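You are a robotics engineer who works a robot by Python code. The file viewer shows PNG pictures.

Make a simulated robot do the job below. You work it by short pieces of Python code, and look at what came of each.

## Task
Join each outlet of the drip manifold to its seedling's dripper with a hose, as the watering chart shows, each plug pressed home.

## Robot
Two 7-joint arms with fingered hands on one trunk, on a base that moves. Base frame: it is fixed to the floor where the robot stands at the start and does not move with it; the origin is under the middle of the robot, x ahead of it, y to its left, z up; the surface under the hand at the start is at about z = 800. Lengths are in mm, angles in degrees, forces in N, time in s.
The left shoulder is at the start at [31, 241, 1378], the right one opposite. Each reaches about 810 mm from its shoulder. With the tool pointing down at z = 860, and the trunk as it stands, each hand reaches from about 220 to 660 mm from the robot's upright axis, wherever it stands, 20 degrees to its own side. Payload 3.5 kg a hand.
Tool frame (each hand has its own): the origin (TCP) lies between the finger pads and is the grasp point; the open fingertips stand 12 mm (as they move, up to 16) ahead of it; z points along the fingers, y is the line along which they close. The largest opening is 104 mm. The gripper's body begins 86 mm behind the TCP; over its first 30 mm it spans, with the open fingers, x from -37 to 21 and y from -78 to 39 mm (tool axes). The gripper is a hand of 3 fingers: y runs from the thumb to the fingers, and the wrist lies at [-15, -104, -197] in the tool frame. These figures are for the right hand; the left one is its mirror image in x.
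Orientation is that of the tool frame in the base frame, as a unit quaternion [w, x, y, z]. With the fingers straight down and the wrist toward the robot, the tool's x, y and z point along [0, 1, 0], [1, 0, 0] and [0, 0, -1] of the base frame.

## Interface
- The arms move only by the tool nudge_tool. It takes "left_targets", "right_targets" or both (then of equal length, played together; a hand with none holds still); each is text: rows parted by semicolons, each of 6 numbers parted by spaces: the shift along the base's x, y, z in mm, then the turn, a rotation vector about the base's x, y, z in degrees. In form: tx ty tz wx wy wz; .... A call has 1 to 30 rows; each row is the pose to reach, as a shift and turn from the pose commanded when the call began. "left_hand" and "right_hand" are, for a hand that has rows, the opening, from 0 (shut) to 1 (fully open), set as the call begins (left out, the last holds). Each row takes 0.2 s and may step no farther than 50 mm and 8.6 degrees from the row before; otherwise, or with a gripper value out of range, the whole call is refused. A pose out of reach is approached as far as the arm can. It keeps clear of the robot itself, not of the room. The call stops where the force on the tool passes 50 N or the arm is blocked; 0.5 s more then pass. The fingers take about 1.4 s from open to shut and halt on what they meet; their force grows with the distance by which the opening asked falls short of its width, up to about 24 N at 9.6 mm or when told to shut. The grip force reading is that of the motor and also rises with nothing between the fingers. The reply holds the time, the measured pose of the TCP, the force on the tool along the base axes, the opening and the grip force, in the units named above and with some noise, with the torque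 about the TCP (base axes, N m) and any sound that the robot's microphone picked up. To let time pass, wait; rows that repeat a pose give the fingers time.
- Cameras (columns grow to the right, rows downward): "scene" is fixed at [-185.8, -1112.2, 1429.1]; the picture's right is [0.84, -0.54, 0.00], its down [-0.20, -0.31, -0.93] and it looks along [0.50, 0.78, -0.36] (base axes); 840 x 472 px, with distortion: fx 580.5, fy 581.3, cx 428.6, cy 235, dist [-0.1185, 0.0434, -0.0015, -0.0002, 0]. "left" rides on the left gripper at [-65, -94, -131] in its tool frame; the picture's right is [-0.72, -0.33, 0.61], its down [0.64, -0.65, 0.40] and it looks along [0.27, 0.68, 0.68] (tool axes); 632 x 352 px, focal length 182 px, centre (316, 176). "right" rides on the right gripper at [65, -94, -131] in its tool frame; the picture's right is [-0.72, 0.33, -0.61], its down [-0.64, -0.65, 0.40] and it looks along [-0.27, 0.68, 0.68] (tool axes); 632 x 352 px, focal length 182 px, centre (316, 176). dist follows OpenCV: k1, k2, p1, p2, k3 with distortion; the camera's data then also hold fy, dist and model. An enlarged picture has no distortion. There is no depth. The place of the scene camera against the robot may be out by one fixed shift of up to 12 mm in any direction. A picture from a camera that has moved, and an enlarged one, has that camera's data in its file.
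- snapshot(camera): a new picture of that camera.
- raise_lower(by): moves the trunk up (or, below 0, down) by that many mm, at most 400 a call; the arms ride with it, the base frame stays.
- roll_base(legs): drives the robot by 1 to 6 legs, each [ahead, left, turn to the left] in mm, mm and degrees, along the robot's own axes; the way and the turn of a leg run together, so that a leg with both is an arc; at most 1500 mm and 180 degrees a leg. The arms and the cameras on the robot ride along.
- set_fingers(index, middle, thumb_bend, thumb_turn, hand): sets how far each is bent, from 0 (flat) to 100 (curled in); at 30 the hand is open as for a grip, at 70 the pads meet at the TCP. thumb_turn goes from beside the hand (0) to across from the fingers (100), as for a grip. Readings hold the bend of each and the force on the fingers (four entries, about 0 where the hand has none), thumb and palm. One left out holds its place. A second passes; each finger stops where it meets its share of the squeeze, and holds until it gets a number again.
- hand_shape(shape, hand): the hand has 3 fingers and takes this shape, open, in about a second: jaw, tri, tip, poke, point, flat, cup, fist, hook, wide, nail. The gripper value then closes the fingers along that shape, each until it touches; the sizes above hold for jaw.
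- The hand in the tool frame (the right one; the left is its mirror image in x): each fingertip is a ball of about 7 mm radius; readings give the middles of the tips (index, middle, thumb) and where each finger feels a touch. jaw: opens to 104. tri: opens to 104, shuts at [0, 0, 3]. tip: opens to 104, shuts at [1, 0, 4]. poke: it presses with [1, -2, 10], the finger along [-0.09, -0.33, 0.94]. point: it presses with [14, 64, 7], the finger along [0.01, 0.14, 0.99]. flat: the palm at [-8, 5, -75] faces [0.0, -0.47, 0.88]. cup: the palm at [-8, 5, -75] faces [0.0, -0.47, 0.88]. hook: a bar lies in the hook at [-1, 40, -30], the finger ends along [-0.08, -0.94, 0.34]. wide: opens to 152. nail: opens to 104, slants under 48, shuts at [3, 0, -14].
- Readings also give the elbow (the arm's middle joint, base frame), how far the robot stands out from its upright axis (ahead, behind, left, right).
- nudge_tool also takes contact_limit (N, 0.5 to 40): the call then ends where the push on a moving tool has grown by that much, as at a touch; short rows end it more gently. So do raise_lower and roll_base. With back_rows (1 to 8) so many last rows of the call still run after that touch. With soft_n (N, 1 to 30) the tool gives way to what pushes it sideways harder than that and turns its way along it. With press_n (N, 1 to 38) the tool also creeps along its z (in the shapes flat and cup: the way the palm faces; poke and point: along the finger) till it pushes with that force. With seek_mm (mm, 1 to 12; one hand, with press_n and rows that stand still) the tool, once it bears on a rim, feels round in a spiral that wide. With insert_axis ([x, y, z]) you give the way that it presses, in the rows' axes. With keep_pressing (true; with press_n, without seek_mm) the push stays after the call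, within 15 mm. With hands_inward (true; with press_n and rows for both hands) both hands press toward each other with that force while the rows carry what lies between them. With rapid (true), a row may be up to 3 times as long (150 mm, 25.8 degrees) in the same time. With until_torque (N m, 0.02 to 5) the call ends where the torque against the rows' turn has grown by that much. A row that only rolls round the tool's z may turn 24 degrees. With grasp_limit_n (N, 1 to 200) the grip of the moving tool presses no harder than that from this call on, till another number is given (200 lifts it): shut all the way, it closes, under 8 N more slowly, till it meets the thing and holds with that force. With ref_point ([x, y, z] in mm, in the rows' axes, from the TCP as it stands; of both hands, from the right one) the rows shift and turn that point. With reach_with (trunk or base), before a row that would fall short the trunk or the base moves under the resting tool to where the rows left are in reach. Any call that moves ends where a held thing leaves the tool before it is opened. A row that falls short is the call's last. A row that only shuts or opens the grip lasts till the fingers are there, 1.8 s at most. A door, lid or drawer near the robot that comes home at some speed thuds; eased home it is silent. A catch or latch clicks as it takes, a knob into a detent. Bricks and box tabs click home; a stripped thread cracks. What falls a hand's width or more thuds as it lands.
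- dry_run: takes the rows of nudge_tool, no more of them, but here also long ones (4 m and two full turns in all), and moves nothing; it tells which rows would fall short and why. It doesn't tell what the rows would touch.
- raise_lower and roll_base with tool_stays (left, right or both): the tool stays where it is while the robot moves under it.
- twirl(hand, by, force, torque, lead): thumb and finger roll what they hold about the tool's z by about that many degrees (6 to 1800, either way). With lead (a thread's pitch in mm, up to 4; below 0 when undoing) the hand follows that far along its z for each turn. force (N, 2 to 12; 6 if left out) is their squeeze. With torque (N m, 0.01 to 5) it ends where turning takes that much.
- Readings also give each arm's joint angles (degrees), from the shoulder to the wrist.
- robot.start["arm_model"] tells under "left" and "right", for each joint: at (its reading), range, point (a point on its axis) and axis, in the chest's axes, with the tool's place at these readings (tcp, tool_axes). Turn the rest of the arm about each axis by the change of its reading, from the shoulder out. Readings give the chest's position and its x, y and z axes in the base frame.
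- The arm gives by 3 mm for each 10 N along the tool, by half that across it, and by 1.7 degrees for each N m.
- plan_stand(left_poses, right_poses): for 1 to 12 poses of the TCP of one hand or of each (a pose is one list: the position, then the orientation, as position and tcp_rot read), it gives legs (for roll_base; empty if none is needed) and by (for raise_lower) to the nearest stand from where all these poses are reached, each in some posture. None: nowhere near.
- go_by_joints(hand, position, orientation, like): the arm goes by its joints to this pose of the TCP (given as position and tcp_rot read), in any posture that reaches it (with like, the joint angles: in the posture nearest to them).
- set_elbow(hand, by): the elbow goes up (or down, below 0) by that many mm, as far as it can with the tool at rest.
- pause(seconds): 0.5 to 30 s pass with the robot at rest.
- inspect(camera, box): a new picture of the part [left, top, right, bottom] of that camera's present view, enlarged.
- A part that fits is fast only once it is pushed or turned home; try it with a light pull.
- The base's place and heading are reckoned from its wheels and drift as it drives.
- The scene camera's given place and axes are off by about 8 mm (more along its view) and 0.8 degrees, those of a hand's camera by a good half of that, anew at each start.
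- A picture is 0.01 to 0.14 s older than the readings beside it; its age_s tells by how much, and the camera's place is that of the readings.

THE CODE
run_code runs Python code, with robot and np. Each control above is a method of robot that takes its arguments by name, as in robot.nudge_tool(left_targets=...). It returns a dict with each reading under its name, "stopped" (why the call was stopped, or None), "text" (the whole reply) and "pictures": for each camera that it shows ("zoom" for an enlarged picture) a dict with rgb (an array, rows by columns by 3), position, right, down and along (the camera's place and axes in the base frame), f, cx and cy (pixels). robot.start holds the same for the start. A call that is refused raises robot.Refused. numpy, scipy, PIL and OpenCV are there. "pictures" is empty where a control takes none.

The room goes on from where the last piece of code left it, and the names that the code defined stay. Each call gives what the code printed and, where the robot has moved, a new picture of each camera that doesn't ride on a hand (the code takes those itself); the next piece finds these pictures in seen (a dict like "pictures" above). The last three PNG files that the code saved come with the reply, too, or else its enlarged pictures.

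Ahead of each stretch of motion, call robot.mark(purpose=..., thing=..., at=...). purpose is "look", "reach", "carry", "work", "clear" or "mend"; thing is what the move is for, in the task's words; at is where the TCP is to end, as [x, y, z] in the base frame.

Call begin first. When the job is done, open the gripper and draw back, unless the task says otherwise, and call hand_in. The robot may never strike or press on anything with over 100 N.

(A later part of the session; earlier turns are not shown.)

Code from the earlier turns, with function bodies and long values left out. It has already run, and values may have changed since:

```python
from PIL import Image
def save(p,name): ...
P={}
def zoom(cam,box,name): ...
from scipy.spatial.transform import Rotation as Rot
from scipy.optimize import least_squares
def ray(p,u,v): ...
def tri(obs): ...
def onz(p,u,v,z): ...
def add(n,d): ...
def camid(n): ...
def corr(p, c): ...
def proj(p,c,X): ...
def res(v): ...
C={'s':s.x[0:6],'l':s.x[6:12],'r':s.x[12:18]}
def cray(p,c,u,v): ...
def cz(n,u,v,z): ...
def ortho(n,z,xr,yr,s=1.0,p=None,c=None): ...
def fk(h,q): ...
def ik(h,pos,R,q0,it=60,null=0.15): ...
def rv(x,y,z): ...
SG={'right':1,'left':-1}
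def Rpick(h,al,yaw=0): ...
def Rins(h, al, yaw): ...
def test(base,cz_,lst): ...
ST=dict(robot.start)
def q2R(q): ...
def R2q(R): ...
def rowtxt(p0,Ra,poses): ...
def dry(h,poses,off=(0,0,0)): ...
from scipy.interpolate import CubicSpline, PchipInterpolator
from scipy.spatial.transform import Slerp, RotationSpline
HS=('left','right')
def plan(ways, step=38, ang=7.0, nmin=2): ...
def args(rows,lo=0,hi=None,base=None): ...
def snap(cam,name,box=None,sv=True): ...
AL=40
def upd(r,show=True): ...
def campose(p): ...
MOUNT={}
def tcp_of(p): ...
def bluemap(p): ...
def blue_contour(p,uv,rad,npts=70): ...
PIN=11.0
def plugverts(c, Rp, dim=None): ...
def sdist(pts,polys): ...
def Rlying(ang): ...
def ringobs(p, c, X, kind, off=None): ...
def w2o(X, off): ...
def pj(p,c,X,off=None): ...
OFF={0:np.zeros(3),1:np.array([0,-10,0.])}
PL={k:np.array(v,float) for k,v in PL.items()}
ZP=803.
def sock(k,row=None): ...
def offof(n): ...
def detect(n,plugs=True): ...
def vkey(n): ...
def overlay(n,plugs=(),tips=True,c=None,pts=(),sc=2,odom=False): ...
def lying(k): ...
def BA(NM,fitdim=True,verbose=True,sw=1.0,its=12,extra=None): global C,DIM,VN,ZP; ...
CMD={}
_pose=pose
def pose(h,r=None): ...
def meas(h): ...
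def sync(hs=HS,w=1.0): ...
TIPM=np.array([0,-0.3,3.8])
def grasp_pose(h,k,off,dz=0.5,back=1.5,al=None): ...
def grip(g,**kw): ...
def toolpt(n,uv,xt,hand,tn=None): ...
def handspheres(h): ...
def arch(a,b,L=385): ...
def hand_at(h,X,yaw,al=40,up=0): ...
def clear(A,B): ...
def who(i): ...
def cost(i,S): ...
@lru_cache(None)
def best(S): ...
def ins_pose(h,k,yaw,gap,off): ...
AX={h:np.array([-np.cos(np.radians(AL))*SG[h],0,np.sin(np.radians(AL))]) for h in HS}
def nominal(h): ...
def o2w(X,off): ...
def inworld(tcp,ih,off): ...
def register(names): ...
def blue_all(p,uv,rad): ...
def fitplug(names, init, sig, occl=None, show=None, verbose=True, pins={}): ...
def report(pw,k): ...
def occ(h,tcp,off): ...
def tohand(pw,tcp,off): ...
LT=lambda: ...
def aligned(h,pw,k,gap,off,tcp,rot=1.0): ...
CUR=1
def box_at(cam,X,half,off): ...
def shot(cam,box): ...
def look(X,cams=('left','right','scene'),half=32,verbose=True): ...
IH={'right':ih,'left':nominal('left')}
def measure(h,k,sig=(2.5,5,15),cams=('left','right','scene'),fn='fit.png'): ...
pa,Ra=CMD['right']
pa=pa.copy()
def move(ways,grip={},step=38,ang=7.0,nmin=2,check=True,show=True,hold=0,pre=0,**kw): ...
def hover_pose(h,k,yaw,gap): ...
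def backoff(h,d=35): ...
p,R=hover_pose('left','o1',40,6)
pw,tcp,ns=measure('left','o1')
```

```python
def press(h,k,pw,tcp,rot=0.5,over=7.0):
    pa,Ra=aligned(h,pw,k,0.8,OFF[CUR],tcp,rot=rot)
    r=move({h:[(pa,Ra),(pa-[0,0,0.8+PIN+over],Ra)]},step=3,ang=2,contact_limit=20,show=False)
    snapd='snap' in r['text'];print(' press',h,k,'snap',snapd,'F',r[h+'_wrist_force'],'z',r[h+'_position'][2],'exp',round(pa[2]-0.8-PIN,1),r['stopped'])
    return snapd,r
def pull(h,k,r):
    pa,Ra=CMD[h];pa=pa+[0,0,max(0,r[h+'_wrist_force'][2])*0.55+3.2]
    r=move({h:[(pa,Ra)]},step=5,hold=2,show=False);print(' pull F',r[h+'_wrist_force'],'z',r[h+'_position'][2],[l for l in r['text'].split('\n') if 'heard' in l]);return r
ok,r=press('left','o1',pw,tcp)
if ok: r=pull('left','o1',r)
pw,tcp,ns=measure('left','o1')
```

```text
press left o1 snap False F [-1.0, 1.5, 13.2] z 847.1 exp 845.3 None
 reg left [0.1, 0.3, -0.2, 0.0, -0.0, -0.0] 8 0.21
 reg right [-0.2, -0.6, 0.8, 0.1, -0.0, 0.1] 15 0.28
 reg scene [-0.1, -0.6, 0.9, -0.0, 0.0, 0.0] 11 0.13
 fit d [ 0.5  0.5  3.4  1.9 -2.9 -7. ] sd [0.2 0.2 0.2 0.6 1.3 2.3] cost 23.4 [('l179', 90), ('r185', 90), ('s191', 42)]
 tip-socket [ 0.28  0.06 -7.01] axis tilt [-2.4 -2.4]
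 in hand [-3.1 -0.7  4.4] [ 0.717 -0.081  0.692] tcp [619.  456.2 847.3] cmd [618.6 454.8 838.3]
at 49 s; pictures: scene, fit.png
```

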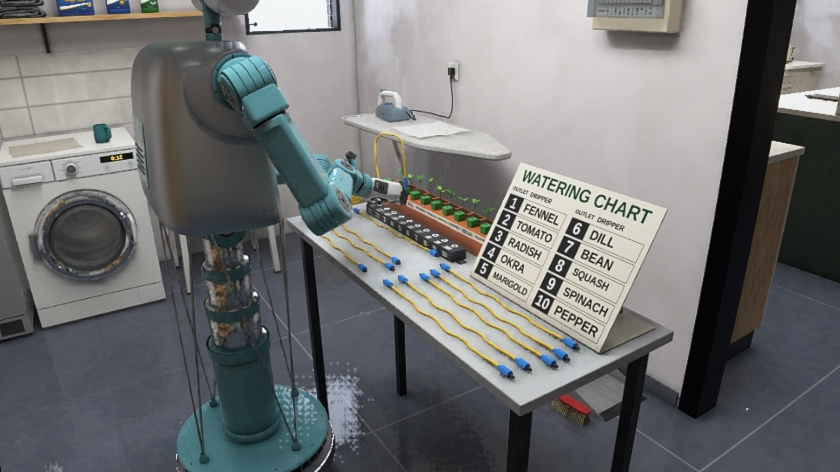

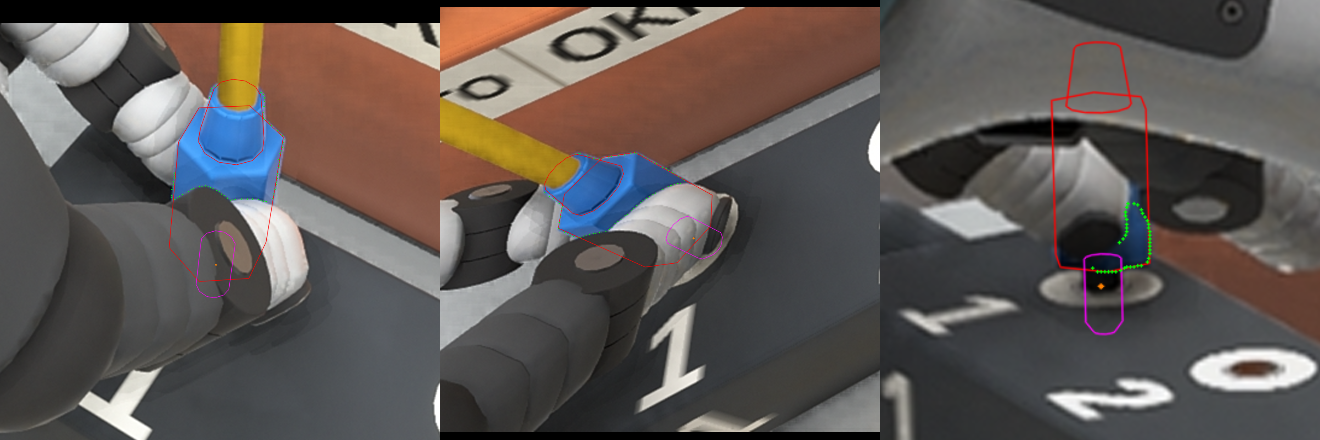

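```python
print(r['left_finger forces'],r['left_fingertips'],r['left_gripper_force'])
pa,Ra=CMD['left']
r=move({'left':[(pa-[0,0,5],Ra)]},step=2,contact_limit=12)
print(r['left_finger forces'],r['left_fingertips'])
pw,tcp,ns=measure('left','o1')
```

```text
[25.6, 0.0, 0.0, 0.0, 25.3, 0.0] [[-0.7, 11.6, 4.1], [7.9, -1.9, -57.4], [-3.3, -10.0, 3.8]] 24.0
t 49.9 stop: None base [95.9, 327.7, 0.2]
  left [618.1, 454.8, 842.6] F [-4.6, 2.1, 18.1] w 8.2 g 23.7 q [12, 14, -36, 94, -30, -52, 116]
  right [589.3, 287.4, 891.6] F [-0.5, 0.2, -0.8] w 26.6 g 0.0 q [24, 20, -61, 103, -26, -68, 133]
  ! heard: snap
[25.3, 0.0, 0.0, 0.0, 27.4, 0.0] [[-0.7, 11.6, 4.1], [7.9, -1.9, -57.4], [-3.6, -11.5, 3.4]]
 reg left [0.3, 0.5, 0.3, -0.0, -0.0, -0.0] 8 0.17
 reg right [-0.1, -0.6, 0.7, 0.1, -0.0, 0.1] 13 0.28
 reg scene [0.0, -0.5, 0.9, -0.0, -0.0, 0.0] 10 0.12
 fit d [-0.1 -0.3  0.   0.1  1.3 -1.1] sd [0.2 0.2 0.2 0.7 1.4 2.1] cost 26.2 [('l192', 90), ('r198', 90), ('s204', 85)]
 tip-socket [  0.16   0.04 -10.42] axis tilt [-1.8 -1.2]
 in hand [-3.2 -1.   4.5] [ 0.724 -0.06   0.687] tcp [618.7 456.  843.8] cmd [618.6 454.8 833.3]
at 50 s; pictures: scene, fit.png
```

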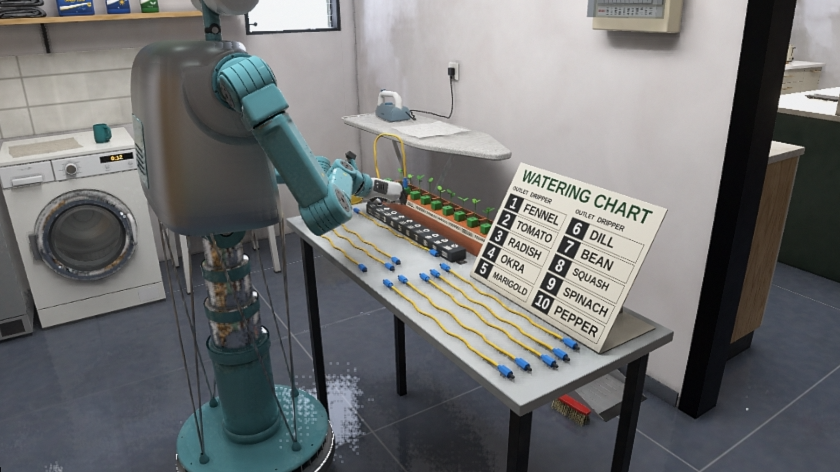

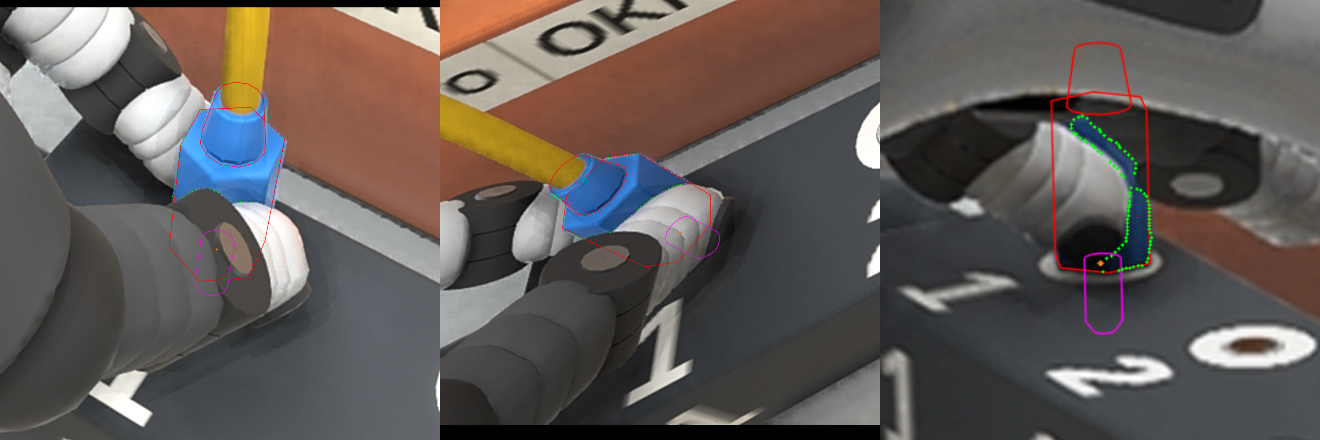

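```python
r=pull('left','o1',r)
assert r['left_wrist_force'][2]<-1.2
robot.mark(purpose='clear',thing='plug in outlet 1',at=backoff('left',40)[0].round().tolist())
r=move({'left':[backoff('left',40)]},grip={'left':0.26},pre=1,step=20,show=False)
BACK=3.0
def hover_grasp(name,up=22):
    return {h:(lambda g:(g[0]+[0,0,up],g[1]))(grasp_pose(h,name+h[0],OFF[CUR],back=BACK)) for h in HS}
Hv=hover_grasp('A3')
robot.mark(purpose='reach',thing='plugs of the next hose',at=Hv['right'][0].round().tolist())
r=move({h:[(Hv[h][0]+[0,0,25],Hv[h][1]),Hv[h]] for h in HS})
def locate(h,k,sig=(8,8,10)):
    # refit a lying plug from the hand's own camera (world frame via the present offset)
    off=OFF[CUR];c0,Rp=lying(k);n=shot(h,box_at(h,c0,32,off));p=P[n];c=C[h[0]];o,Rc=corr(p,c);z=(w2o(c0,off)[0]-o)@Rc[:,2];kk=p['f']/z
    ct=blue_contour(p,pj(p,c,c0,off)[0],22*kk,90);x0=PL[k].copy()
    def f(x,s):
        d=sdist(ct,[pj(p,c,v,off) for v in plugverts(np.array([x[0],x[1],ZP]),Rlying(x[2]))])/kk/s
        e=np.where(d>0,np.sqrt(2*(np.sqrt(1+d*d)-1)),-np.sqrt(d*d/(1+d*d/2)))
        return np.r_[e*s/0.2*np.sqrt(10/len(ct)),(x-x0)/sig]
    x=x0.copy()
    for s in (3,1,0.3): so=least_squares(f,x,args=(s,));x=so.x
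    PL[k]=x;print(' locate',k,x.round(1),'d',(x-x0).round(1),'cost %.1f'%so.cost)
    return overlay(n,[lying(k)],tips=False,sc=1)
def locate2(name):
    Image.fromarray(np.hstack([locate(h,name+h[0]) for h in HS])).save('loc.png')
    for h in HS: print(h,'meas-cmd',(meas(h)[0]-CMD[h][0]).round(1),(np.array(ST[h+'_position'])-CMD[h][0]).round(1))
locate2('A3')
snap('scene','sv',[330,110,490,250])
```

```text
pull F [0.2, 0.5, -4.9] z 846.1 []
t 57.8 stop: None base [96.0, 327.7, 0.2]
  left [470.2, 512.1, 835.6] F [0.2, -0.3, -0.5] w 28.1 g 0.0 q [25, 20, -68, 104, -25, -107, 45]
  right [470.6, 90.5, 833.6] F [0.2, 0.1, -0.7] w 26.5 g 0.0 q [38, 34, -85, 110, -10, -107, 61]
 locate A3l [471.  520.4  90.4] d [ 0.1 -2.4 -0.2] cost 6.8
 locate A3r [469.9  90.6 -91.1] d [-2.7  0.9 -1. ] cost 3.2
left meas-cmd [1.7 1.4 0.4] [0.4 0.1 1.5]
right meas-cmd [-0.9  0.4 -0.6] [ 1.   0.7 -0.5]
at 58 s; pictures: scene, loc.png, sv.png
```

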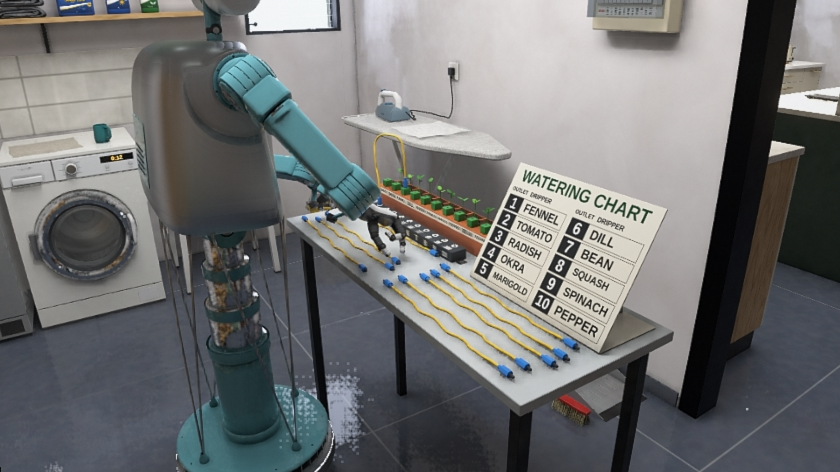

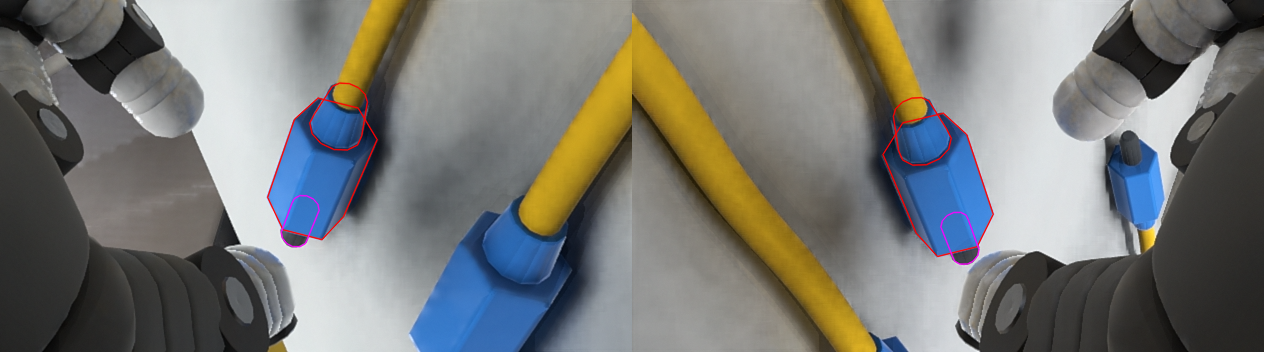

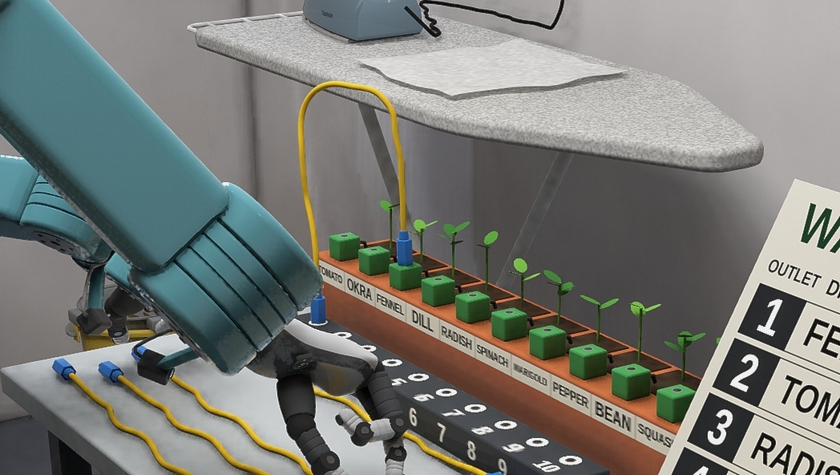

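```python
def nominal(h):
    z=AX[h];x=np.array([0,1.,0]);return TIPM+np.array([0,-1.0,0.8])+2.0*z,np.array([x,np.cross(z,x),z]).T
def descend_grip(name,hs=HS,dz=-0.4):
    G={}
    for h in hs:
        g=grasp_pose(h,name+h[0],OFF[CUR],dz=dz,back=BACK)
        e=0.5*((meas(h)[0]-CMD[h][0])+(np.array(ST[h+'_position'])-CMD[h][0]))
        G[h]=(g[0]-0.7*e,g[1])
    r=move({h:[(G[h][0]+[0,0,8],G[h][1]),G[h]] for h in hs},step=9,ang=3,show=False)
    print(' down',[(h,r[h+'_position'],r[h+'_wrist_force'],r[h+'_finger forces'][0],r[h+'_finger forces'][4]) for h in hs])
    a={}
    for h in hs: a[h+'_targets']='0 0 0 0 0 0';a[h+'_hand']=0
    r=upd(robot.nudge_tool(**a),False)
    print(' grip',[(h,r[h+'_grip_width'],r[h+'_finger forces'][0],r[h+'_finger forces'][4],r[h+'_fingertips'][0],r[h+'_fingertips'][2]) for h in hs])
    for h in hs: IH[h]=nominal(h)
    return all(5<r[h+'_grip_width']<14 and r[h+'_finger forces'][0]>5 for h in hs)
def inhand_pics():
    ims=[]
    for h,b in (('left',[275,175,380,245]),('right',[252,175,357,245])):
        n=shot(h,b);ims.append(overlay(n,[inworld(tcp_of(P[n]),IH[h],OFF[CUR])],tips=False,sc=1))
    Image.fromarray(np.hstack(ims)).save('ih.png')
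ok=descend_grip('A3');inhand_pics();print(ok)
```

```text
down [('left', [468.4, 507.5, 811.8], [-0.2, -0.4, 3.4], 3.2, 0.3), ('right', [466.7, 91.8, 811.5], [-0.2, 0.5, 2.4], 0.1, 0.0)]
 grip [('left', 11.0, 9.0, 7.1, [-1.2, 11.6, 4.2], [0.3, -14.6, 3.1]), ('right', 9.9, 20.4, 15.6, [1.9, 11.2, 3.9], [-0.3, -13.1, 3.3])]
True
at 61 s; pictures: scene, ih.png
```

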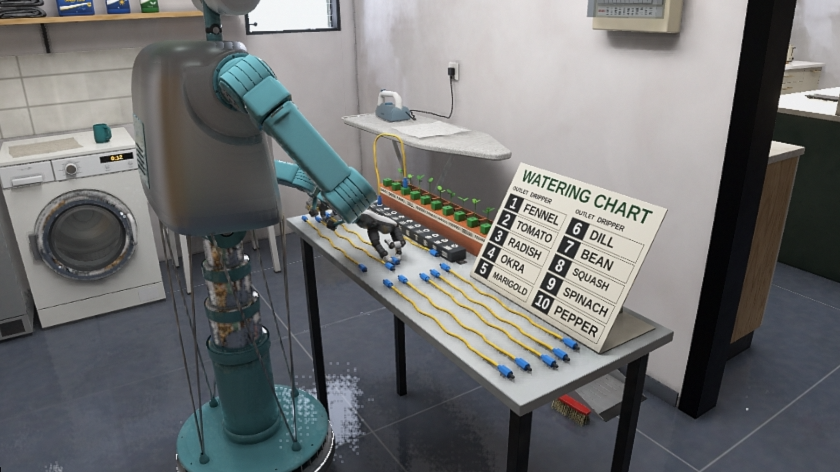

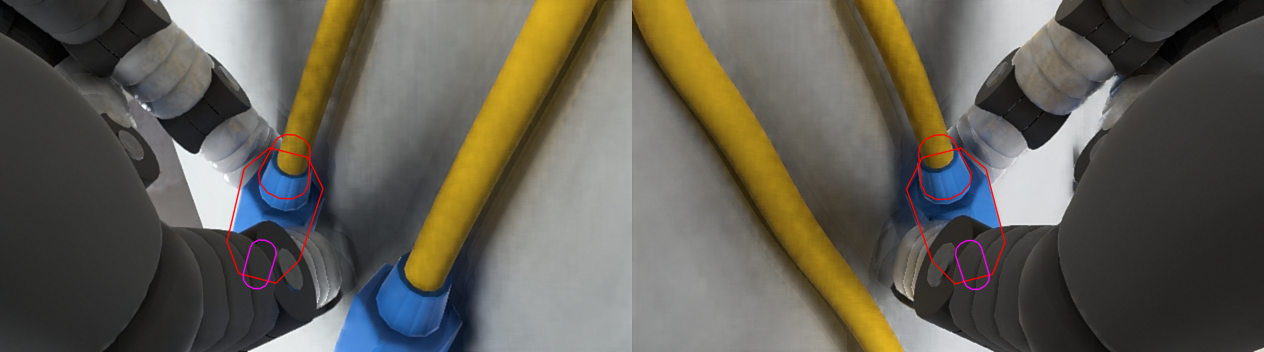

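```python
def plan(ways,step=38,ang=7.0,nmin=2):
    cur={};need=nmin;PT={};DD={}
    for h,w in ways.items():
        PT[h]=pts=[pose(h)]+[(np.array(p,float),R) for p,R in w]
        DD[h]=np.array([max(np.linalg.norm(b[0]-a[0])/step,np.degrees(Rot.from_matrix(b[1]@a[1].T).magnitude())/ang,1e-3) for a,b in zip(pts[:-1],pts[1:])])
    if len(ways)==2 and len(DD['left'])==len(DD['right']): DD['left']=DD['right']=np.maximum(DD['left'],DD['right'])
    for h in ways:
        t=np.r_[0,np.cumsum(DD[h])];pts=PT[h]
        cur[h]=(t,PchipInterpolator(t,np.array([p for p,_ in pts])),Slerp(t,Rot.from_matrix(np.array([R for _,R in pts]))))
        need=max(need,int(np.ceil(t[-1]*1.1))+1)
    while True:
        u=np.arange(1,need+1)/need;e=min(0.3,2.0/need)
        s=np.where(u<e,u*u/(2*e),np.where(u>1-e,1-e-(1-u)**2/(2*e),u-e/2))/(1-e)
        out={};ok=True
        for h,(t,fp,fr) in cur.items():
            tt=np.clip(s*t[-1],0,t[-1]);out[h]=list(zip(fp(tt),fr(tt).as_matrix()));seq=[pose(h)]+out[h]
            for a,b in zip(seq[:-1],seq[1:]):
                if np.linalg.norm(b[0]-a[0])>48 or np.degrees(Rot.from_matrix(b[1]@a[1].T).magnitude())>8.3: ok=False
        if ok: return out
        need+=1
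def lifted(h,up=35,inw=6): p,R=CMD[h];return p+[0,inw*SG[h],up],R
robot.mark(purpose='carry',thing='hose plug to SPINACH dripper',at=[680,215,927])
p,R=hover_pose('left','d6',45,6)
Rr=Rins('right',AL,45)
W={'left':[lifted('left'),([535,345,935],R),(p+[-14,14,20],R),(p,R)],
   'right':[lifted('right'),([530,95,890],Rr),([585,58,888],Rr),([592,55,885],Rr)]}
r=move(W,step=34,ang=7)
pw,tcp,ns=measure('left','d6')
```

```text
t 66.1 stop: None base [96.0, 327.7, 0.2]
  left [679.1, 217.4, 928.8] F [-0.4, 1.0, 0.4] w 9.2 g 10.6 q [46, -10, -66, 63, -22, -65, 136]
  right [592.4, 55.1, 887.1] F [0.1, 0.3, 0.8] w 9.5 g 11.3 q [18, 58, -52, 108, -17, -42, 145]
 reg left [1.0, 0.7, 1.0, 0.0, 0.1, 0.1] 7 0.25
 reg right [0.3, 0.1, -0.0, 0.0, -0.0, -0.1] 12 0.26
 reg scene [-0.0, 0.6, 0.2, 0.0, 0.0, -0.0] 7 0.65
 fit d [ 0.4 -2.4 -3.2  1.  -0.5 -8.3] sd [0.2 0.1 0.1 0.3 1.  1.4] cost 17.5 [('l209', 90), ('r215', 90), ('s221', 90)]
 tip-socket [-1.75 -0.87  5.53] axis tilt [-1.   0.4]
 in hand [ 2.7 -2.7  9.5] [ 0.776 -0.01   0.63 ] tcp [677.9 219.7 929.5] cmd [679.7 218.3 926.7]
at 66 s; pictures: scene, fit.png
```

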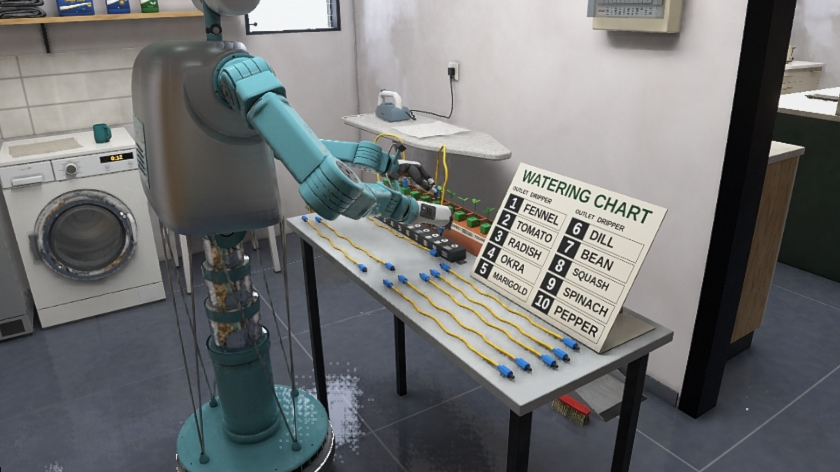

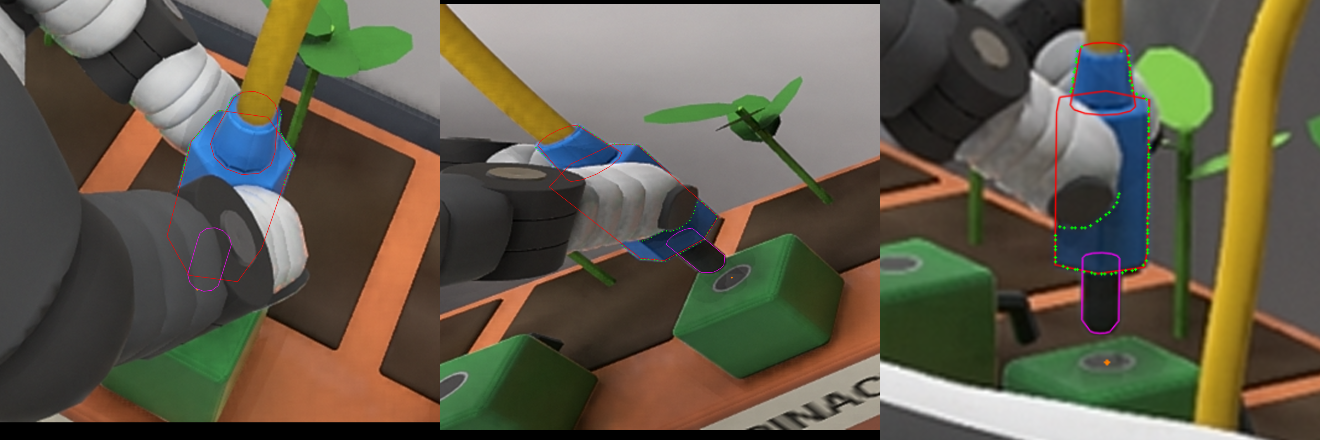

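```python
def press(h,k,pw,tcp,rot=0.8,over=11.0):
    pa,Ra=aligned(h,pw,k,2.0,OFF[CUR],tcp,rot=rot)
    r=move({h:[(pa,Ra),(pa-[0,0,2+PIN+over],Ra)]},step=3,ang=2,contact_limit=24,show=False)
    snapd='snap' in r['text'];print(' press',h,k,'snap',snapd,'F',r[h+'_wrist_force'],'z',r[h+'_position'][2],'cmd',round(CMD[h][0][2],1),r['stopped'])
    return snapd,r
def pull(h,k,r):
    pa,Ra=CMD[h];F=max(0,r[h+'_wrist_force'][2]);pa=pa+[0,0,F*0.52+3.0]
    r=move({h:[(pa,Ra)]},step=6,hold=2,show=False);print(' pull F',r[h+'_wrist_force'],'z',r[h+'_position'][2],[l for l in r['text'].split('\n') if 'heard' in l]);return r
NAME={1:'TOMATO',2:'OKRA',3:'FENNEL',4:'DILL',5:'RADISH',6:'SPINACH',7:'MARIGOLD',8:'PEPPER',9:'BEAN',10:'SQUASH'}
def label(k): return 'outlet '+k[1:] if k[0]=='o' else NAME[int(k[1:])]+' dripper'
def seat(h,k,pw,tcp,**kw):
    robot.mark(purpose='work',thing='press plug into '+label(k),at=(w2o(sock(k),OFF[CUR])[0]+[0,0,16]).round().tolist())
    ok,r=press(h,k,pw,tcp,**kw)
    if ok: r=pull(h,k,r)
    pw,tcp,ns=measure(h,k)
    d=(pw[0]+pw[1][:,2]*LT()-sock(k))[2]
    good=ok and r[h+'_wrist_force'][2]<-1.2 and d<-9.3
    print(' SEATED' if good else ' NOT CONFIRMED');return good,pw,tcp,r
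good,pw,tcp,r=seat('left','d6',pw,tcp)
```

```text
! heard: snap
 press left d6 snap True F [-1.7, 3.7, 17.3] z 910.0 cmd 899.1 None
 pull F [0.7, 0.6, 0.6] z 910.3 []
 reg left [0.4, 0.9, 0.1, -0.0, 0.1, 0.1] 7 0.16
 reg right [0.3, 0.1, -0.0, -0.0, -0.0, -0.1] 10 0.26
 reg scene [-0.1, -0.0, 1.0, 0.0, 0.0, 0.0] 6 0.63
 fit d [-1.1  0.1  1.3  0.6 -0.4 -6.5] sd [0.2 0.1 0.1 0.4 0.9 1.4] cost 16.9 [('l222', 90), ('r228', 90), ('s234', 90)]
 tip-socket [ -0.05  -0.08 -10.85] axis tilt [-1.2  0.2]
 in hand [ 2.3 -3.4  8. ] [ 0.782 -0.019  0.623] tcp [680.7 220.5 911.8] cmd [681.  219.4 911.1]
 NOT CONFIRMED
at 70 s; pictures: scene, fit.png
```

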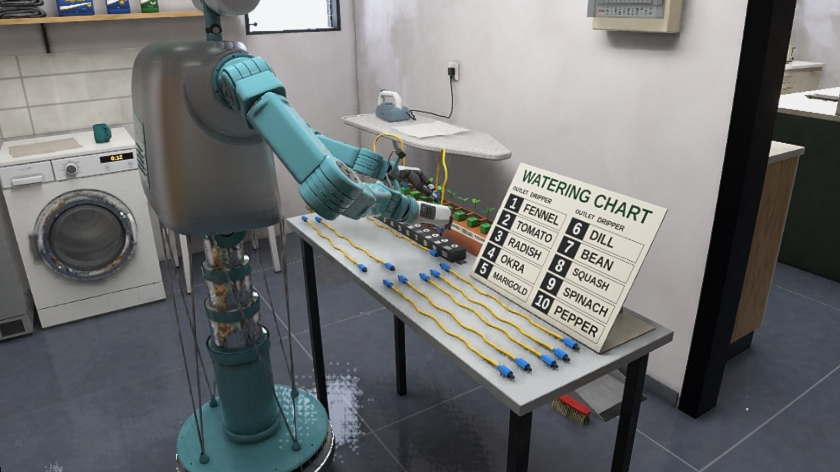

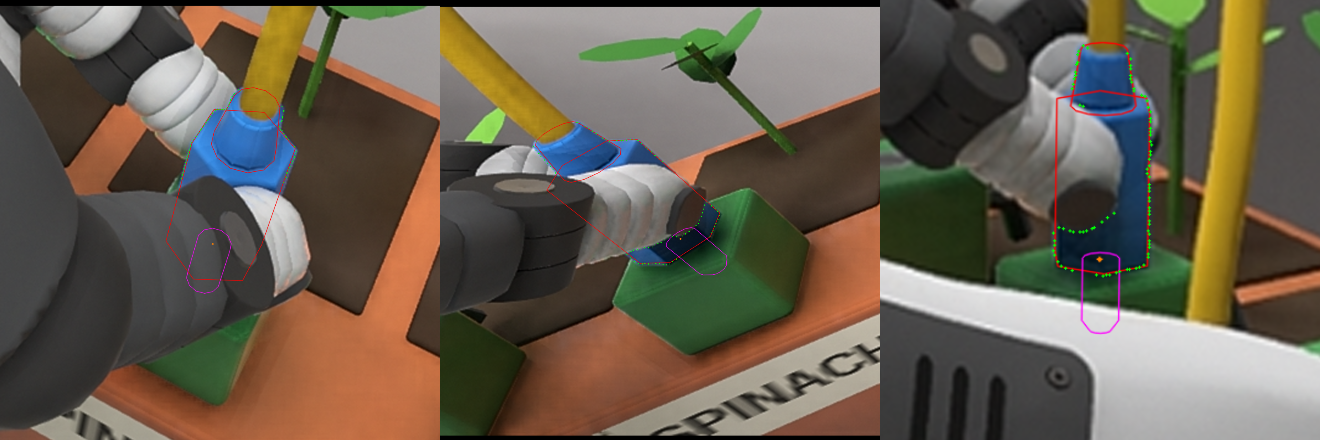

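```python
def pull(h,k,r):
    pa,Ra=CMD[h];F=max(0,r[h+'_wrist_force'][2]);pa=pa+[0,0,F*0.62+3.2]
    r=move({h:[(pa,Ra)]},step=6,hold=2,show=False);print(' pull F',r[h+'_wrist_force'],'z',r[h+'_position'][2],[l for l in r['text'].split('\n') if 'heard' in l])
    if r[h+'_wrist_force'][2]>-1.5:
        r=move({h:[(pa+[0,0,2.5],Ra)]},step=6,hold=2,show=False);print(' pull2 F',r[h+'_wrist_force'],'z',r[h+'_position'][2],[l for l in r['text'].split('\n') if 'heard' in l])
    return r
pa,Ra=CMD['left'];r=move({'left':[(pa+[0,0,2.8],Ra)]},step=6,hold=2,show=False);print(r['left_wrist_force'],r['left_position'])
assert r['left_wrist_force'][2]<-1.5
def handover(h1,k1,h2,k2,yaw2,watch,wyaw=45,back=40):
    # h1 lets go and draws back to watch; h2 brings its plug over k2
    robot.mark(purpose='clear',thing='plug in '+label(k1),at=list(watch))
    move({h1:[backoff(h1,back)]},grip={h1:0.26},pre=1,step=22,show=False)
    sync(w=0.6)
    p,R=hover_pose(h2,k2,yaw2,6)
    robot.mark(purpose='carry',thing='hose plug to '+label(k2),at=p.round().tolist())
    d=-R[:,2]*[1,1,0];d/=np.linalg.norm(d)
    move({h1:[(watch,Rins(h1,AL,wyaw))],h2:[(p+d*14+[0,0,12],R),(p,R)]},step=25)
    return measure(h2,k2)
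pw,tcp,ns=handover('left','d6','right','o9',40,[575,255,890])
```

```text
[-1.4, -0.8, -6.9] [680.8, 217.6, 913.6]
t 76.3 stop: None base [96.0, 327.7, 0.2]
  left [574.3, 255.1, 892.7] F [-0.4, -0.8, -0.1] w 28.2 g 0.1 q [44, 4, -88, 88, -19, -82, 153]
  right [617.6, 80.5, 864.1] F [0.7, -1.2, 0.1] w 9.5 g 10.2 q [21, 47, -53, 102, -18, -48, 144]
 reg left [0.7, 0.6, 1.1, -0.0, 0.1, -0.0] 15 0.27
 reg right [-0.2, -1.2, -0.8, 0.1, -0.1, 0.2] 9 0.16
 reg scene [-0.2, -0.3, 0.6, -0.0, 0.0, 0.0] 8 0.37
 fit d [-0.1  0.3  1.   0.6 -0.7  7.2] sd [0.1 0.1 0.1 0.6 0.8 1.9] cost 16.4 [('l235', 90), ('r241', 90), ('s247', 42)]
 tip-socket [-1.91  1.16  4.31] axis tilt [-0.4  0.7]
 in hand [-0.7 -1.6  5.3] [-0.758 -0.012  0.652] tcp [616.   80.5 861.7] cmd [617.7  79.9 864.4]
at 76 s; pictures: scene, fit.png
```

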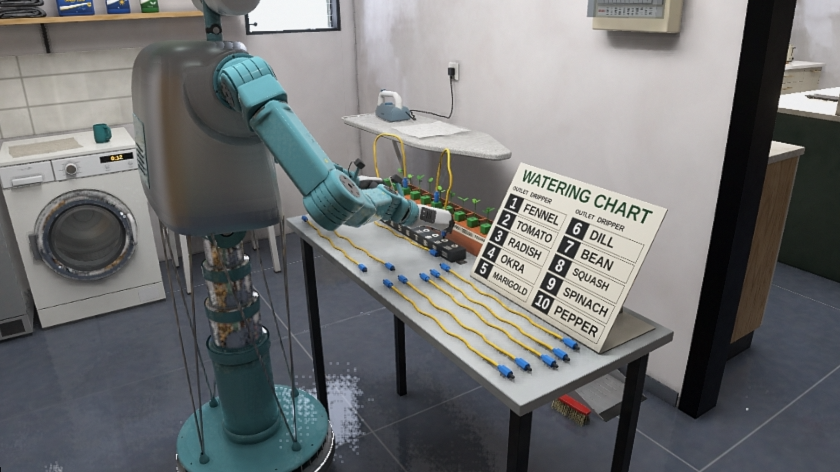

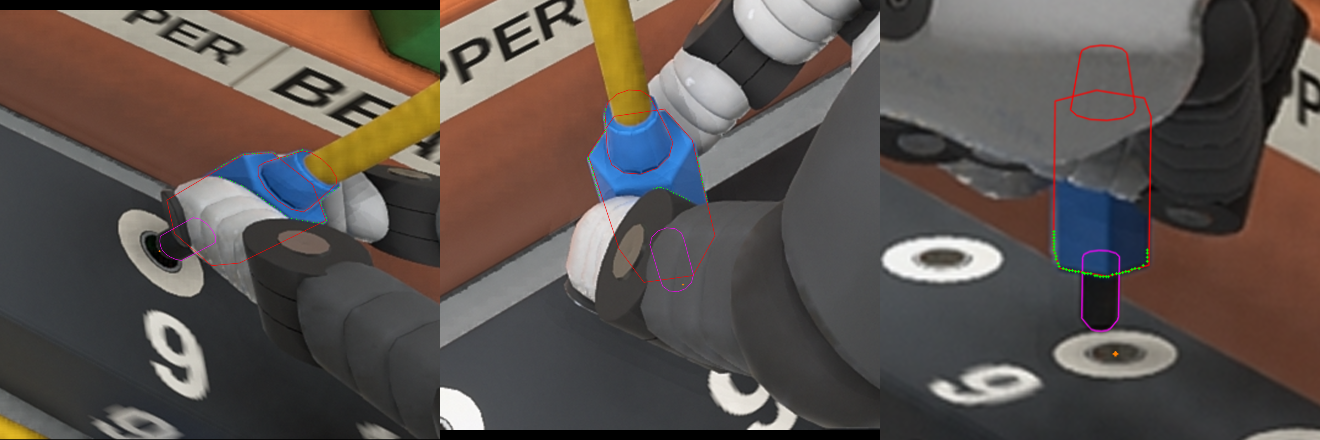

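```python
good,pw,tcp,r=seat('right','o9',pw,tcp)
for h in HS:
    T=[];Q=[];seenk=set()
    for n,p in P.items():
        if p.get('cam')==h and 'st' in p and vkey(n) not in seenk and n not in('l11','r11','l12','r12'):
            seenk.add(vkey(n));o,R=campose(p);tp,Rt=_pose(h,p['st']);T.append(Rt.T@(o-tp));Q.append(np.degrees(Rot.from_matrix(Rt.T@R@MOUNT[h][1].T).as_rotvec()))
    print(h,len(T),np.median(T,0).round(2),np.std(T,0).round(2),np.median(Q,0).round(2),np.std(Q,0).round(2))
```

```text
press right o9 snap False F [-3.4, -1.6, 20.3] z 849.9 cmd 838.1 None
 reg left [0.1, 0.5, -0.5, -0.0, 0.2, 0.0] 14 0.28
 reg right [-0.0, -0.4, 0.1, 0.1, 0.0, 0.0] 9 0.07
 reg scene [0.2, -0.3, 0.4, -0.0, -0.0, 0.0] 4 0.22
 fit d [ 0.4 -0.7  1.3 -5.2 -4.9  0.7] sd [0.1 0.1 0.1 0.7 0.9 2.2] cost 18.8 [('l248', 90), ('r254', 90), ('s260', 35)]
 tip-socket [-0.2  -0.2  -6.46] axis tilt [-5.9  1.9]
 in hand [ 0.2 -0.8  4.4] [-0.802 -0.109  0.587] tcp [619.4  79.4 849.5] cmd [619.4  79.  838.1]
 NOT CONFIRMED
left 21 [ -64.38  -92.63 -131.81] [0.92 0.79 1.2 ] [ 0.    0.08 -0.06] [0.08 0.07 0.06]
right 20 [  64.53  -94.42 -130.67] [0.81 0.88 0.62] [-0.02 -0.07  0.03] [0.07 0.06 0.08]
at 79 s; pictures: scene, fit.png
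```

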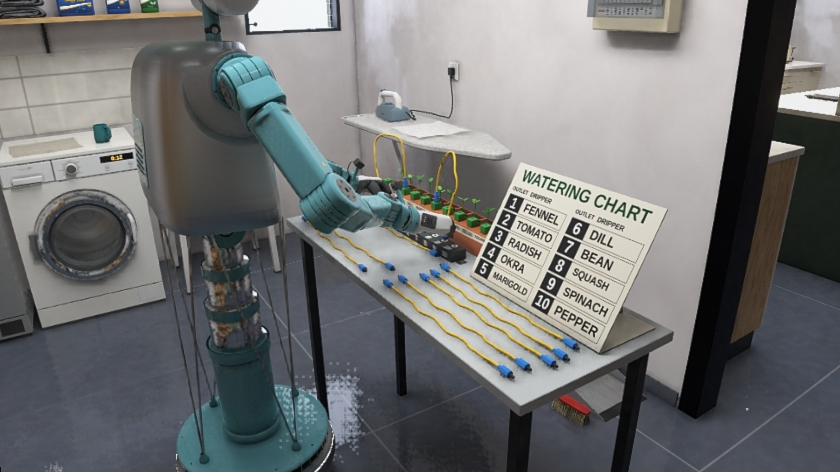

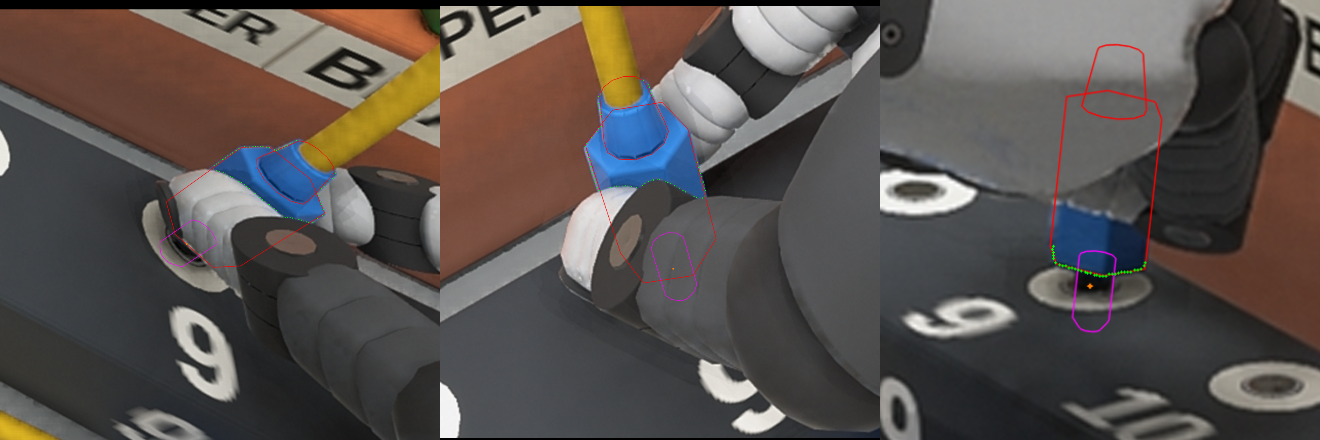

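```python
print(r['right_finger forces'],r['right_fingertips'],r['right_ft_torque'])
pa,Ra=CMD['right']
r=move({'right':[(pa+[-2.8,0.3,0],Ra),(pa+[-2.8,0.3,-2.5],Ra)]},step=1.5)
pw,tcp,ns=measure('right','o9')
```

```text
[25.6, 0.0, 0.0, 0.0, 29.4, 0.0] [[1.2, 11.0, 4.5], [-8.7, -1.6, -59.7], [2.1, -12.3, 1.9]] [0.02, -0.01, 0.07]
t 80.1 stop: None base [96.0, 327.7, 0.2]
  left [574.3, 254.3, 890.7] F [0.3, -0.1, 0.3] w 28.2 g 0.0 q [44, 4, -88, 88, -19, -82, 153]
  right [618.4, 79.4, 845.4] F [-1.1, -2.9, 20.6] w 9.7 g 24.2 q [19, 44, -52, 96, -24, -45, 146]
  ! heard: snap
 reg left [0.2, 0.6, -0.4, -0.0, 0.2, 0.0] 14 0.26
 reg right [0.3, -0.1, 0.4, -0.0, 0.0, 0.0] 9 0.13
 reg scene [0.1, -0.2, 0.3, -0.0, -0.0, 0.0] 3 0.26
 fit d [-0.6  0.4  0.   2.   2.   3.9] sd [0.1 0.1 0.1 0.7 0.7 1.8] cost 15.7 [('l261', 90), ('r267', 90), ('s273', 35)]
 tip-socket [ -0.41  -0.13 -10.26] axis tilt [-3.1  1. ]
 in hand [ 0.2 -1.4  4.2] [-0.788 -0.069  0.612] tcp [618.6  79.4 845.8] cmd [616.6  79.3 835.6]
at 80 s; pictures: scene, fit.png
```

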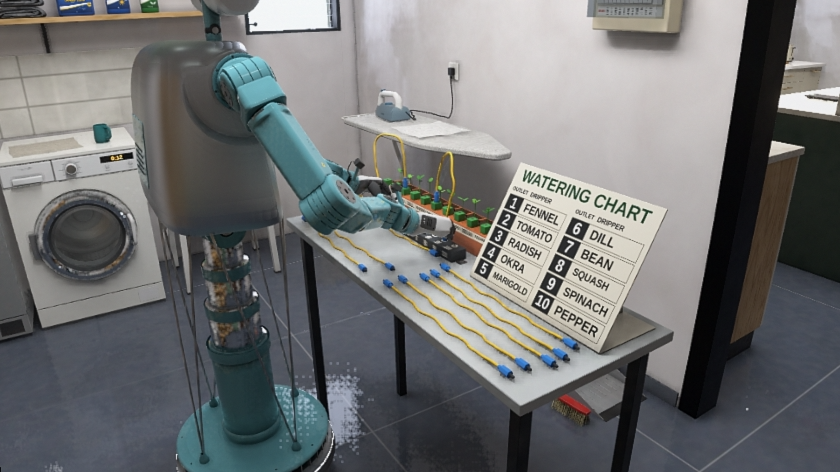

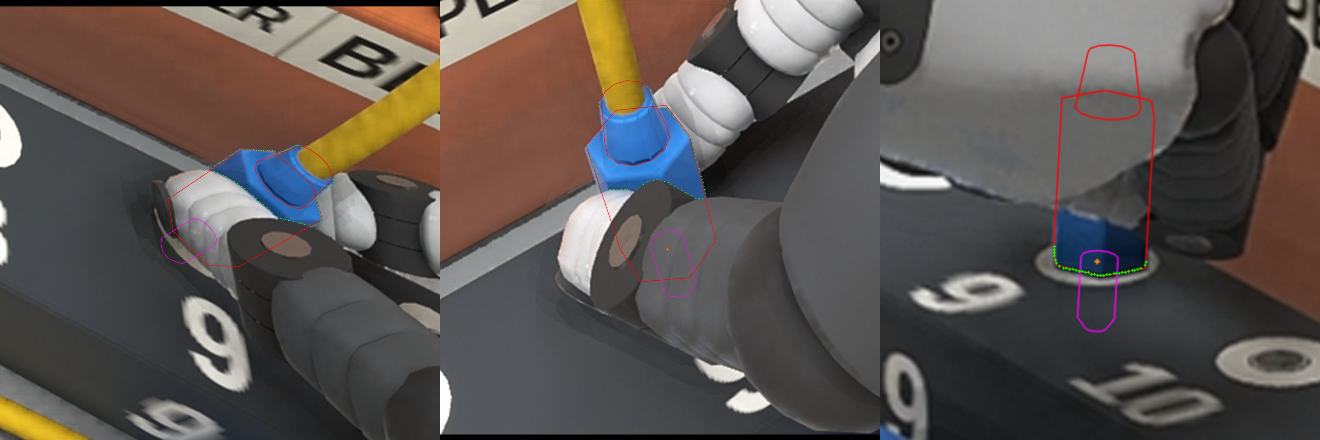

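```python
MOUNT['left']=(np.array([-64.6,-93.3,-131.4]),rv(0,0.08,-0.06)@MOUNT['left'][1]);MOUNT['right']=(np.array([64.6,-94.2,-130.8]),rv(-0.02,-0.07,0.03)@MOUNT['right'][1])
def pull(h,k,r,dxy=None):
    pa,Ra=CMD[h];pm=0.5*(meas(h)[0]+np.array(r[h+'_position']));pa=pa.copy();pa[2]=pm[2]+2.4
    if dxy is not None: pa[:2]+=dxy
    r=move({h:[(pa,Ra)]},step=6,hold=2,show=False);print(' pull F',r[h+'_wrist_force'],'z',r[h+'_position'][2],[l for l in r['text'].split('\n') if 'heard' in l])
    if r[h+'_wrist_force'][2]>-1.5:
        r=move({h:[(pa+[0,0,1.0+0.4*max(0,r[h+'_wrist_force'][2]+1.5)],Ra)]},step=6,hold=2,show=False);print(' pull2 F',r[h+'_wrist_force'],'z',r[h+'_position'][2],[l for l in r['text'].split('\n') if 'heard' in l])
    return r
r=pull('right','o9',r,dxy=[1.0,0])
assert r['right_wrist_force'][2]<-1.3
BACK=2.2
def release(h,k,back=40):
    robot.mark(purpose='clear',thing='plug in '+label(k),at=backoff(h,back)[0].round().tolist())
    move({h:[backoff(h,back)]},grip={h:0.26},pre=1,step=22,show=False)
def to_hose(name,via={}):
    Hv=hover_grasp(name)
    robot.mark(purpose='reach',thing='plugs of the next hose',at=Hv['right'][0].round().tolist())
    move({h:via.get(h,[])+[(Hv[h][0]+[0,0,25],Hv[h][1]),Hv[h]] for h in HS});locate2(name)
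release('right','o9')
to_hose('A2')
snap('scene','sv',[330,110,490,250])
```

```text
pull F [2.1, -1.1, -1.1] z 847.6 []
 pull2 F [0.0, 0.1, -2.8] z 849.1 []
t 89.2 stop: None base [96.0, 327.7, 0.2]
  left [427.7, 488.9, 834.9] F [-0.6, 0.3, -0.5] w 28.2 g 0.2 q [69, 10, -125, 107, 30, -112, 102]
  right [436.6, 65.8, 834.8] F [-0.1, -0.5, 0.3] w 28.2 g 0.1 q [32, 41, -84, 117, -14, -106, 61]
 locate A2l [428.5 496.4  91.3] d [ 0.4 -2.7 -0.1] cost 4.8
 locate A2r [439.7  66.4 -87.8] d [0.6 0.2 1.1] cost 5.5
left meas-cmd [ 0.4 -1.7 -0.2] [ 0.7 -0.3  0.8]
right meas-cmd [-0.3 -0.7 -0.5] [0.8 0.1 0.7]
at 89 s; pictures: scene, loc.png, sv.png
```

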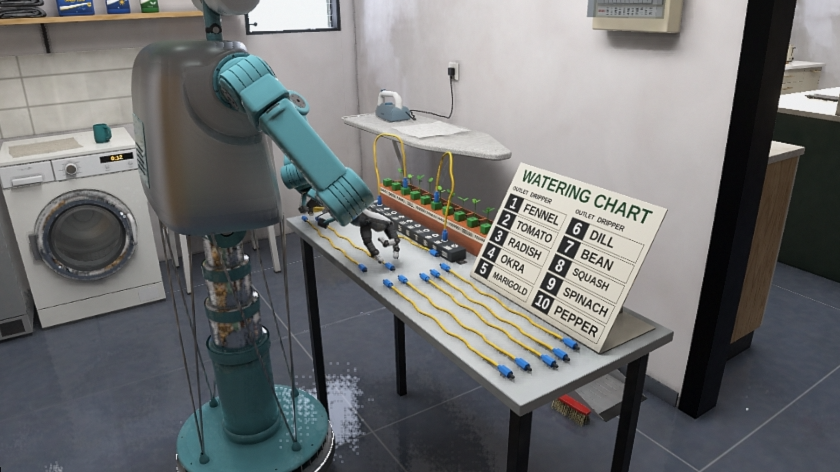

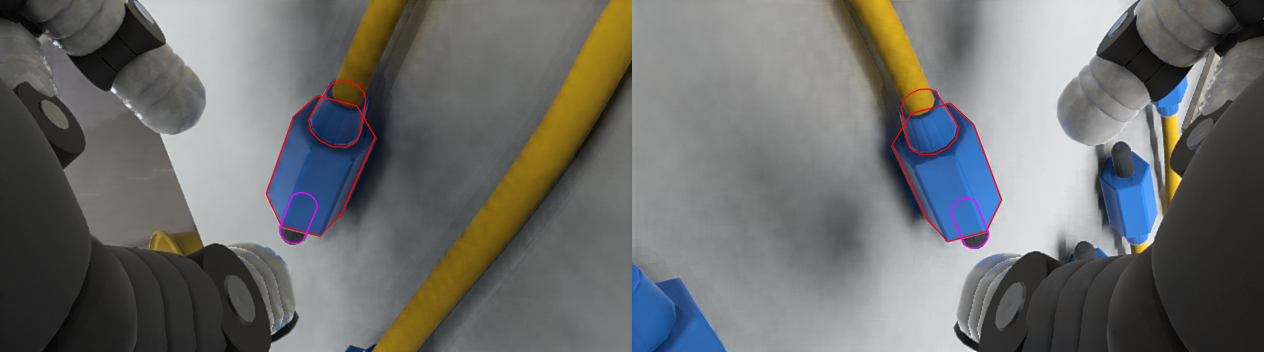

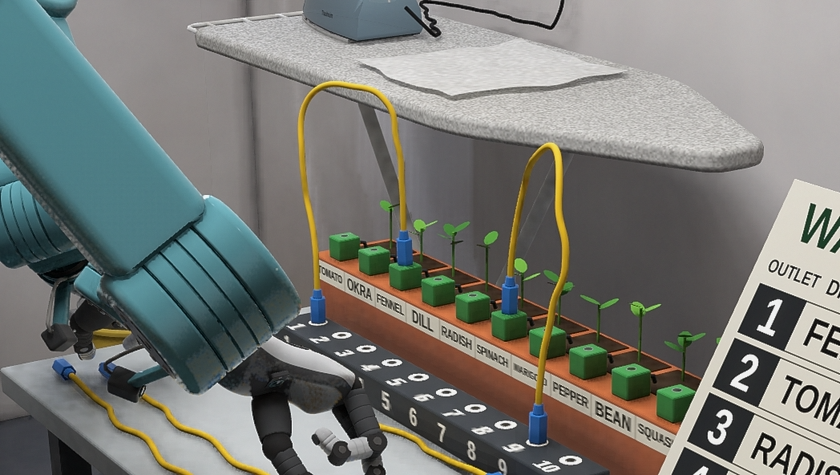

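```python
print(ST['left_elbow'],ST['right_elbow'],ST['chest position'])
def drytest(W):
    rows={h:[(np.array(p,float),R) for p,R in w] for h,w in W.items()}
    t=robot.dry_run(**args(rows))['text'];return '\n'.join(l for l in t.split('\n') if 'fingertips' not in l)
IH={h:nominal(h) for h in HS}
p,R=hover_pose('left','d4',20,6);Rr=Rins('right',AL,45)
g={h:grasp_pose(h,'A2'+h[0],OFF[CUR],back=BACK) for h in HS}
print(drytest({'left':[g['left'],(g['left'][0]+[0,0,35],g['left'][1]),([530,385,940],R),(p,R),(p-[0,0,25],R)],'right':[g['right'],(g['right'][0]+[0,0,35],g['right'][1]),([520,135,890],Rr),([575,150,890],Rr),([575,150,890],Rr)]}))
ch=np.array(ST['chest position']);CA=np.array(ST['chest axes']).T
for pp,RR in [g['left'],(p,R)]:
    for nl in (0,0.15):
        q,ep,er,mg,pts=ik('left',CA.T@(pp-ch),CA.T@RR,ST['left_joint angles'],it=150,null=nl);print(q.round(0),round(mg),(CA@pts[3]+ch).round(0))
```

```text
[406.5, 600.1, 1133.1] [262.3, -84.1, 1061.3] [123.0, 330.3, 1279.7]
left hand would fall short: row 3 (row 3: joint 6, 7 at its end (1 is at the shoulder); short by 35.0 mm and 23.0 degrees; another posture of the arm reaches the last pose; with reach_with the robot looks for a place from which the rows are in reach)
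[  66.    9. -127.  102.   28. -110.  103.] 5 [ 400.  594. 1121.]
[  14.   15.  -66.  102.  -36. -106.   44.] 9 [205. 622. 986.]
[ 62.   0. -92.  71.   1. -91. 168.] 4 [ 396.  544. 1115.]
[ 32. -12. -45.  71. -44. -78. 136.] 11 [ 295.  490. 1029.]
at 89 s; pictures: scene
```

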